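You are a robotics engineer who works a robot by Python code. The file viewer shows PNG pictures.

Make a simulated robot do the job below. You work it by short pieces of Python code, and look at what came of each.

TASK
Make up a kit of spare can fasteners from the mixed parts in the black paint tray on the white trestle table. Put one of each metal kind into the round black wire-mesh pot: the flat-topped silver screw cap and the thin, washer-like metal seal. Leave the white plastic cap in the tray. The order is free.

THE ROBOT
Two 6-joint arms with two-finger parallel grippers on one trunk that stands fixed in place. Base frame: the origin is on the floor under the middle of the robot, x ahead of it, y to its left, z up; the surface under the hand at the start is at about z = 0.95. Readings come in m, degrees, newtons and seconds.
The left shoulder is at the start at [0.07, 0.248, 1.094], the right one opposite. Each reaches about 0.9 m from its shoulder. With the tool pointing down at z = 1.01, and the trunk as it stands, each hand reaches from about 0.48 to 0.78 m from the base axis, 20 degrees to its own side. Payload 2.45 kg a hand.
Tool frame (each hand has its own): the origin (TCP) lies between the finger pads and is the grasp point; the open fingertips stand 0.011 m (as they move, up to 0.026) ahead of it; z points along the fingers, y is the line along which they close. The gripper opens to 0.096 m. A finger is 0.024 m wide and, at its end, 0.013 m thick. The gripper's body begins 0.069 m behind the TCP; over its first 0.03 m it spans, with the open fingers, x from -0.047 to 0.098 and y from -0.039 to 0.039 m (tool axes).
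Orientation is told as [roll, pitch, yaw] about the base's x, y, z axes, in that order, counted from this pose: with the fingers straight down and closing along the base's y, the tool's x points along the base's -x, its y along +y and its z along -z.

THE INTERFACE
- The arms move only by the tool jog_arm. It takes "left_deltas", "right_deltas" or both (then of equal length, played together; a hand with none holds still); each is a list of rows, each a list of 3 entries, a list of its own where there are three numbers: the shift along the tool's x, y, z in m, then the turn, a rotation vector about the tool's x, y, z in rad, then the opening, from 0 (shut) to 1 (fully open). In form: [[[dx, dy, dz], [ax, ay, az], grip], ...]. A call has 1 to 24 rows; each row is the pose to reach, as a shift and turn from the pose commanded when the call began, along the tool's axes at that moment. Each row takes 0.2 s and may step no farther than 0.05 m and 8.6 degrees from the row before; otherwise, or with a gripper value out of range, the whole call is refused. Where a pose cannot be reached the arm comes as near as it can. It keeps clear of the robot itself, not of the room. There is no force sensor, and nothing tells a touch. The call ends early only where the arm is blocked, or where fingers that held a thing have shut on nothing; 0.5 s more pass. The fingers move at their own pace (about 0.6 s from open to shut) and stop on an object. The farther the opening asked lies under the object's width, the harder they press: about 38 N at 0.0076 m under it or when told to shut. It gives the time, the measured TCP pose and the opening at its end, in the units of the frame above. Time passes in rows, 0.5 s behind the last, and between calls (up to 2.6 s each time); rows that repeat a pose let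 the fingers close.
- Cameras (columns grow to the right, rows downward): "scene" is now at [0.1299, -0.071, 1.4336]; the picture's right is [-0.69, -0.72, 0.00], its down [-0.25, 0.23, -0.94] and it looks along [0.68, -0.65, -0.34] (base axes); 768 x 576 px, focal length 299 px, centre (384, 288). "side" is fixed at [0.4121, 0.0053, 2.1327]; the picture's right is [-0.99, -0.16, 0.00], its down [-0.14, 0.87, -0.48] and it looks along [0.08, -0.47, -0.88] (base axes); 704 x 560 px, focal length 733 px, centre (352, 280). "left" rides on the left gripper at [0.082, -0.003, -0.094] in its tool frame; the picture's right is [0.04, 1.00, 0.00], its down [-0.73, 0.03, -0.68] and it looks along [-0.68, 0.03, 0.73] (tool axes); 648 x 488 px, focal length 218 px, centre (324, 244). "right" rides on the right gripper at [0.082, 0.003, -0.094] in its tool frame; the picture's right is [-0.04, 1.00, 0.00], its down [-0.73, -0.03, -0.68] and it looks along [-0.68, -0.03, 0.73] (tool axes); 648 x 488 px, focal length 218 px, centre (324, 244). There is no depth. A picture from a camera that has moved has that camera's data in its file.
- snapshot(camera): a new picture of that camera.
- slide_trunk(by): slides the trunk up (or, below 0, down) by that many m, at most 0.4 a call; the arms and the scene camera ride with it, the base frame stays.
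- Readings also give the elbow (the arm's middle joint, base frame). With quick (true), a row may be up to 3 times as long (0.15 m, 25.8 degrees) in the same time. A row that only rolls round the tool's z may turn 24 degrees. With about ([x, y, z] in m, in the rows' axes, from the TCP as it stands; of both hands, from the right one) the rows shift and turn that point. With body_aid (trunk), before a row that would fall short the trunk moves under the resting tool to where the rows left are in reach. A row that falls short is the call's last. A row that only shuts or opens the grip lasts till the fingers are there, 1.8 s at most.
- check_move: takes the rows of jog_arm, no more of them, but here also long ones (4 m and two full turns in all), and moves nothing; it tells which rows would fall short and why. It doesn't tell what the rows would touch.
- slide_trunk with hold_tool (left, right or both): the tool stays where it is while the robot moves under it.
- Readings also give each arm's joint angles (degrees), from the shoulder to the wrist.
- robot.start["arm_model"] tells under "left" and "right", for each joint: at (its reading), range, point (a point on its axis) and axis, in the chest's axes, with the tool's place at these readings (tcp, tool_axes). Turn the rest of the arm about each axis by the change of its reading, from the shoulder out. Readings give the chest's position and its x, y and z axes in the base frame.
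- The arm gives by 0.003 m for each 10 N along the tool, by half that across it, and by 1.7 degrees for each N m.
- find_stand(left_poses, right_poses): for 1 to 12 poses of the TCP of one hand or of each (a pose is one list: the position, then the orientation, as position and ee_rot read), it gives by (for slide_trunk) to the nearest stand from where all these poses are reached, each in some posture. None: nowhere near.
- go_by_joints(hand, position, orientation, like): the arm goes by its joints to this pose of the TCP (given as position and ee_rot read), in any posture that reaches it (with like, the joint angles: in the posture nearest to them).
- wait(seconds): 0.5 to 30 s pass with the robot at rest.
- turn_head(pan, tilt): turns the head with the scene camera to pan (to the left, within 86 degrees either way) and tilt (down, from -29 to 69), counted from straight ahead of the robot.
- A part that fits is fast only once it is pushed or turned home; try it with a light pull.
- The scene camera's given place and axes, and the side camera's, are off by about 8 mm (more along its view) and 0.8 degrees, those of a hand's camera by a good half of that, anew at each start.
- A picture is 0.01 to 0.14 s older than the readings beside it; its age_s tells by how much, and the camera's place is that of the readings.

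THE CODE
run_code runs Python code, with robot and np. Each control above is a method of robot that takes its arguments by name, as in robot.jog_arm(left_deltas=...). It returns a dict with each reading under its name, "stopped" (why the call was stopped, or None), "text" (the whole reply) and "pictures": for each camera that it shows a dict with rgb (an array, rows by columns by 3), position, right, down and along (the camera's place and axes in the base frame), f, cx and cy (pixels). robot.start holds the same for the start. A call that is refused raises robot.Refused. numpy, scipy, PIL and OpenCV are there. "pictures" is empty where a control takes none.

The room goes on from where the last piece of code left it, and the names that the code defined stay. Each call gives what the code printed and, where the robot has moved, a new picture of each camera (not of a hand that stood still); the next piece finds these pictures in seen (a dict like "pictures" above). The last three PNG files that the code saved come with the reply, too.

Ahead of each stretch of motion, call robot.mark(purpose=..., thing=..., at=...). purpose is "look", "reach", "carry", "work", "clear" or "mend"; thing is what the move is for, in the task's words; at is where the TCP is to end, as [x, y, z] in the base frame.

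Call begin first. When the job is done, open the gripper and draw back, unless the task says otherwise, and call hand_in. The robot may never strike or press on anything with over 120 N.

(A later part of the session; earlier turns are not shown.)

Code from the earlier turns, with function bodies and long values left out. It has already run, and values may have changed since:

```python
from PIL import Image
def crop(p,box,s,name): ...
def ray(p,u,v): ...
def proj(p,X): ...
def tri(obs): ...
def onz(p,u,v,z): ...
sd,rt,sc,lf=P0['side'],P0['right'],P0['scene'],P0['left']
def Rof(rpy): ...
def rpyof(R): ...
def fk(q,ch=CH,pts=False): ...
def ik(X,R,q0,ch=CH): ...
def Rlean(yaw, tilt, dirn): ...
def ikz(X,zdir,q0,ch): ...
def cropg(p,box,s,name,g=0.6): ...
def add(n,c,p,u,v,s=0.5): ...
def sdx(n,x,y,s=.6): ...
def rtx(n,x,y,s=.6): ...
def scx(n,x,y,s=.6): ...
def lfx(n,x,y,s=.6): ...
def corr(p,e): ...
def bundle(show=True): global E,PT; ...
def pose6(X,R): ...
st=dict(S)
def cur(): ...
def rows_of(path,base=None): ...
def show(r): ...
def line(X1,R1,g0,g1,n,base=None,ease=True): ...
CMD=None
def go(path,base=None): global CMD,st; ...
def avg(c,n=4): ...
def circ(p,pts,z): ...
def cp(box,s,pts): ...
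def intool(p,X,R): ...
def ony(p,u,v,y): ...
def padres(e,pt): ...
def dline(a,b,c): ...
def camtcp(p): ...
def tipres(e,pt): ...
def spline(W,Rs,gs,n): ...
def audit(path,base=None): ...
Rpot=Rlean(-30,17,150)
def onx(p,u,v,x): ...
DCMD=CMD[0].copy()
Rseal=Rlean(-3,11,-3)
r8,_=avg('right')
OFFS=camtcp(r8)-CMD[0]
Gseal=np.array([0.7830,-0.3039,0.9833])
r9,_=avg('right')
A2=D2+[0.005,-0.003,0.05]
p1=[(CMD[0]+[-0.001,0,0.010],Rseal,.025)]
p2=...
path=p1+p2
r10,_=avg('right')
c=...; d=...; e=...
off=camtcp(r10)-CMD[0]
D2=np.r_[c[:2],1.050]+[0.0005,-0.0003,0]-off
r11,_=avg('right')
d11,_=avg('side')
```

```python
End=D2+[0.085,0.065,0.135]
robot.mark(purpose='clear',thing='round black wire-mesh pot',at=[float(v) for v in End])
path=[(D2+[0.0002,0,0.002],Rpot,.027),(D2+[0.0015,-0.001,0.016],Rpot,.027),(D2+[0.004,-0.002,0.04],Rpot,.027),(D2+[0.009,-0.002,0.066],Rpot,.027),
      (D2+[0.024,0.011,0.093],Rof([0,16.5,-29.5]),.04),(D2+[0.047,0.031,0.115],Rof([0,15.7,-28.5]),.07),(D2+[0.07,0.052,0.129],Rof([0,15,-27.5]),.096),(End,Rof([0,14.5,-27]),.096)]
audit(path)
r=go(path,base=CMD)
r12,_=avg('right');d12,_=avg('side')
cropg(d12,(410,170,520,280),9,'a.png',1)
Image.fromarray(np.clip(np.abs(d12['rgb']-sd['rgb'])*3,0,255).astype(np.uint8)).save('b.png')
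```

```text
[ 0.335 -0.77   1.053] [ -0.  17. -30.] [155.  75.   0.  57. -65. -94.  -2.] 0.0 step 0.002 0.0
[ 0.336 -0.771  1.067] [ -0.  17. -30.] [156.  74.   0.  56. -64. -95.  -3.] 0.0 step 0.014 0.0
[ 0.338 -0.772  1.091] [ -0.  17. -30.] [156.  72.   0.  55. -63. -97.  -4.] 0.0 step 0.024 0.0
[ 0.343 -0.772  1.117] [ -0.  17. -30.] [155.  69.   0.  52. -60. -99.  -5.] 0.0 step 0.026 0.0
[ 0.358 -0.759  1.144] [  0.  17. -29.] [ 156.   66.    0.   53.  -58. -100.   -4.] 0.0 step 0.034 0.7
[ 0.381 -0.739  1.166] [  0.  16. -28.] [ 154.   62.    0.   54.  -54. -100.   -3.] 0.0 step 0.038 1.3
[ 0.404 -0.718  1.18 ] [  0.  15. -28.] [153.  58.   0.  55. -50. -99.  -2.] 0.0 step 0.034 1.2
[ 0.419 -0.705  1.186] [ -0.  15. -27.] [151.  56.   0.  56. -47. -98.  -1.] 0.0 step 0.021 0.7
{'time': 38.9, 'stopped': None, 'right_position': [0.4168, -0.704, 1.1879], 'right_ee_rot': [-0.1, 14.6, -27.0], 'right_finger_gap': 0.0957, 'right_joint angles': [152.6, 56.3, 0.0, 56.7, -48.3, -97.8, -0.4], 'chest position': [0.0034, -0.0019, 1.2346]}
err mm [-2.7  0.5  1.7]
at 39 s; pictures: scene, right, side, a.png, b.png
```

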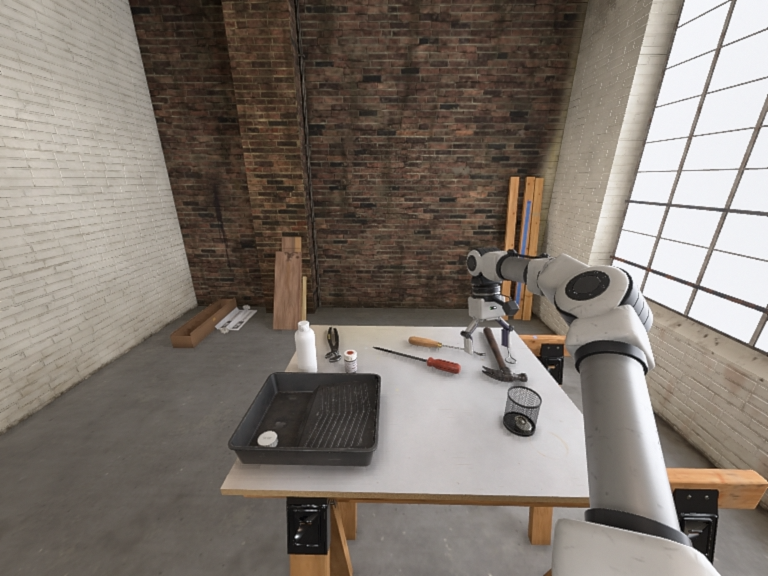

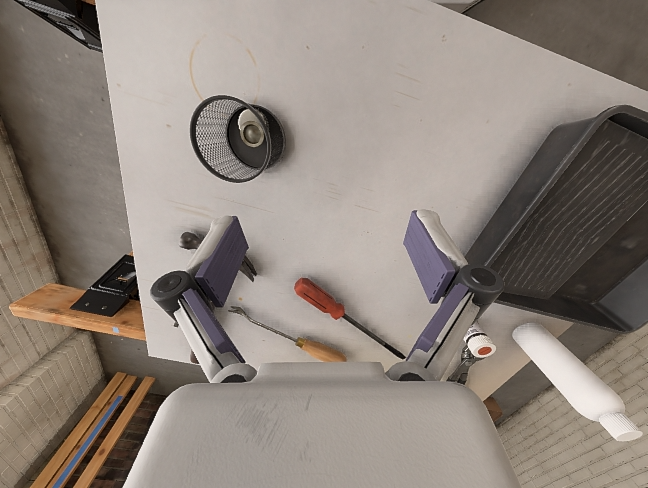

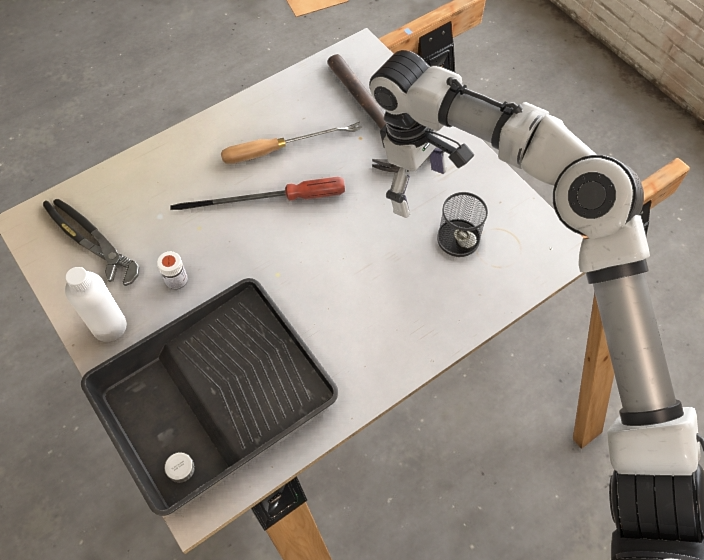

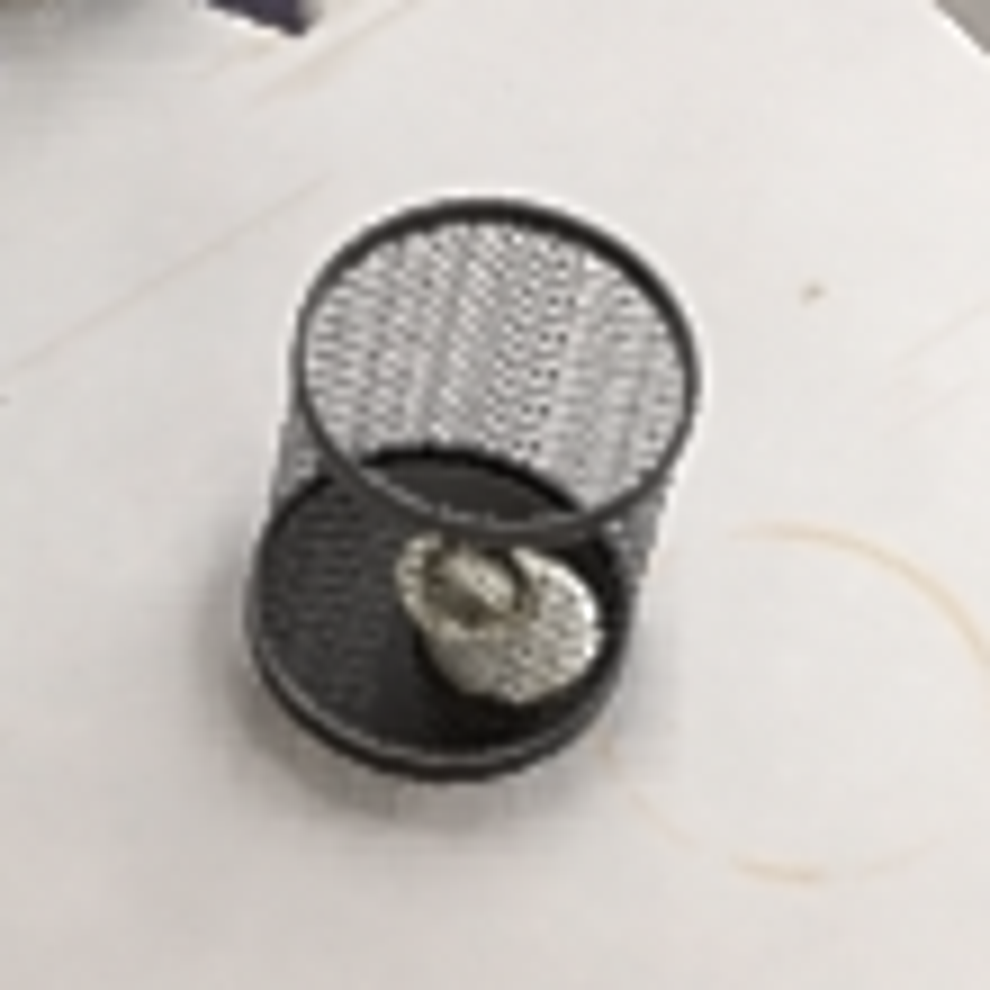

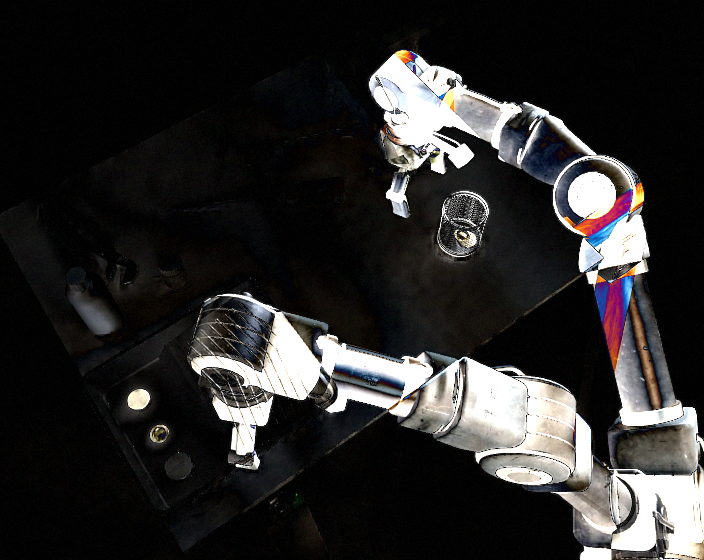

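Request:
hand_in()

```text
Handed in.
```

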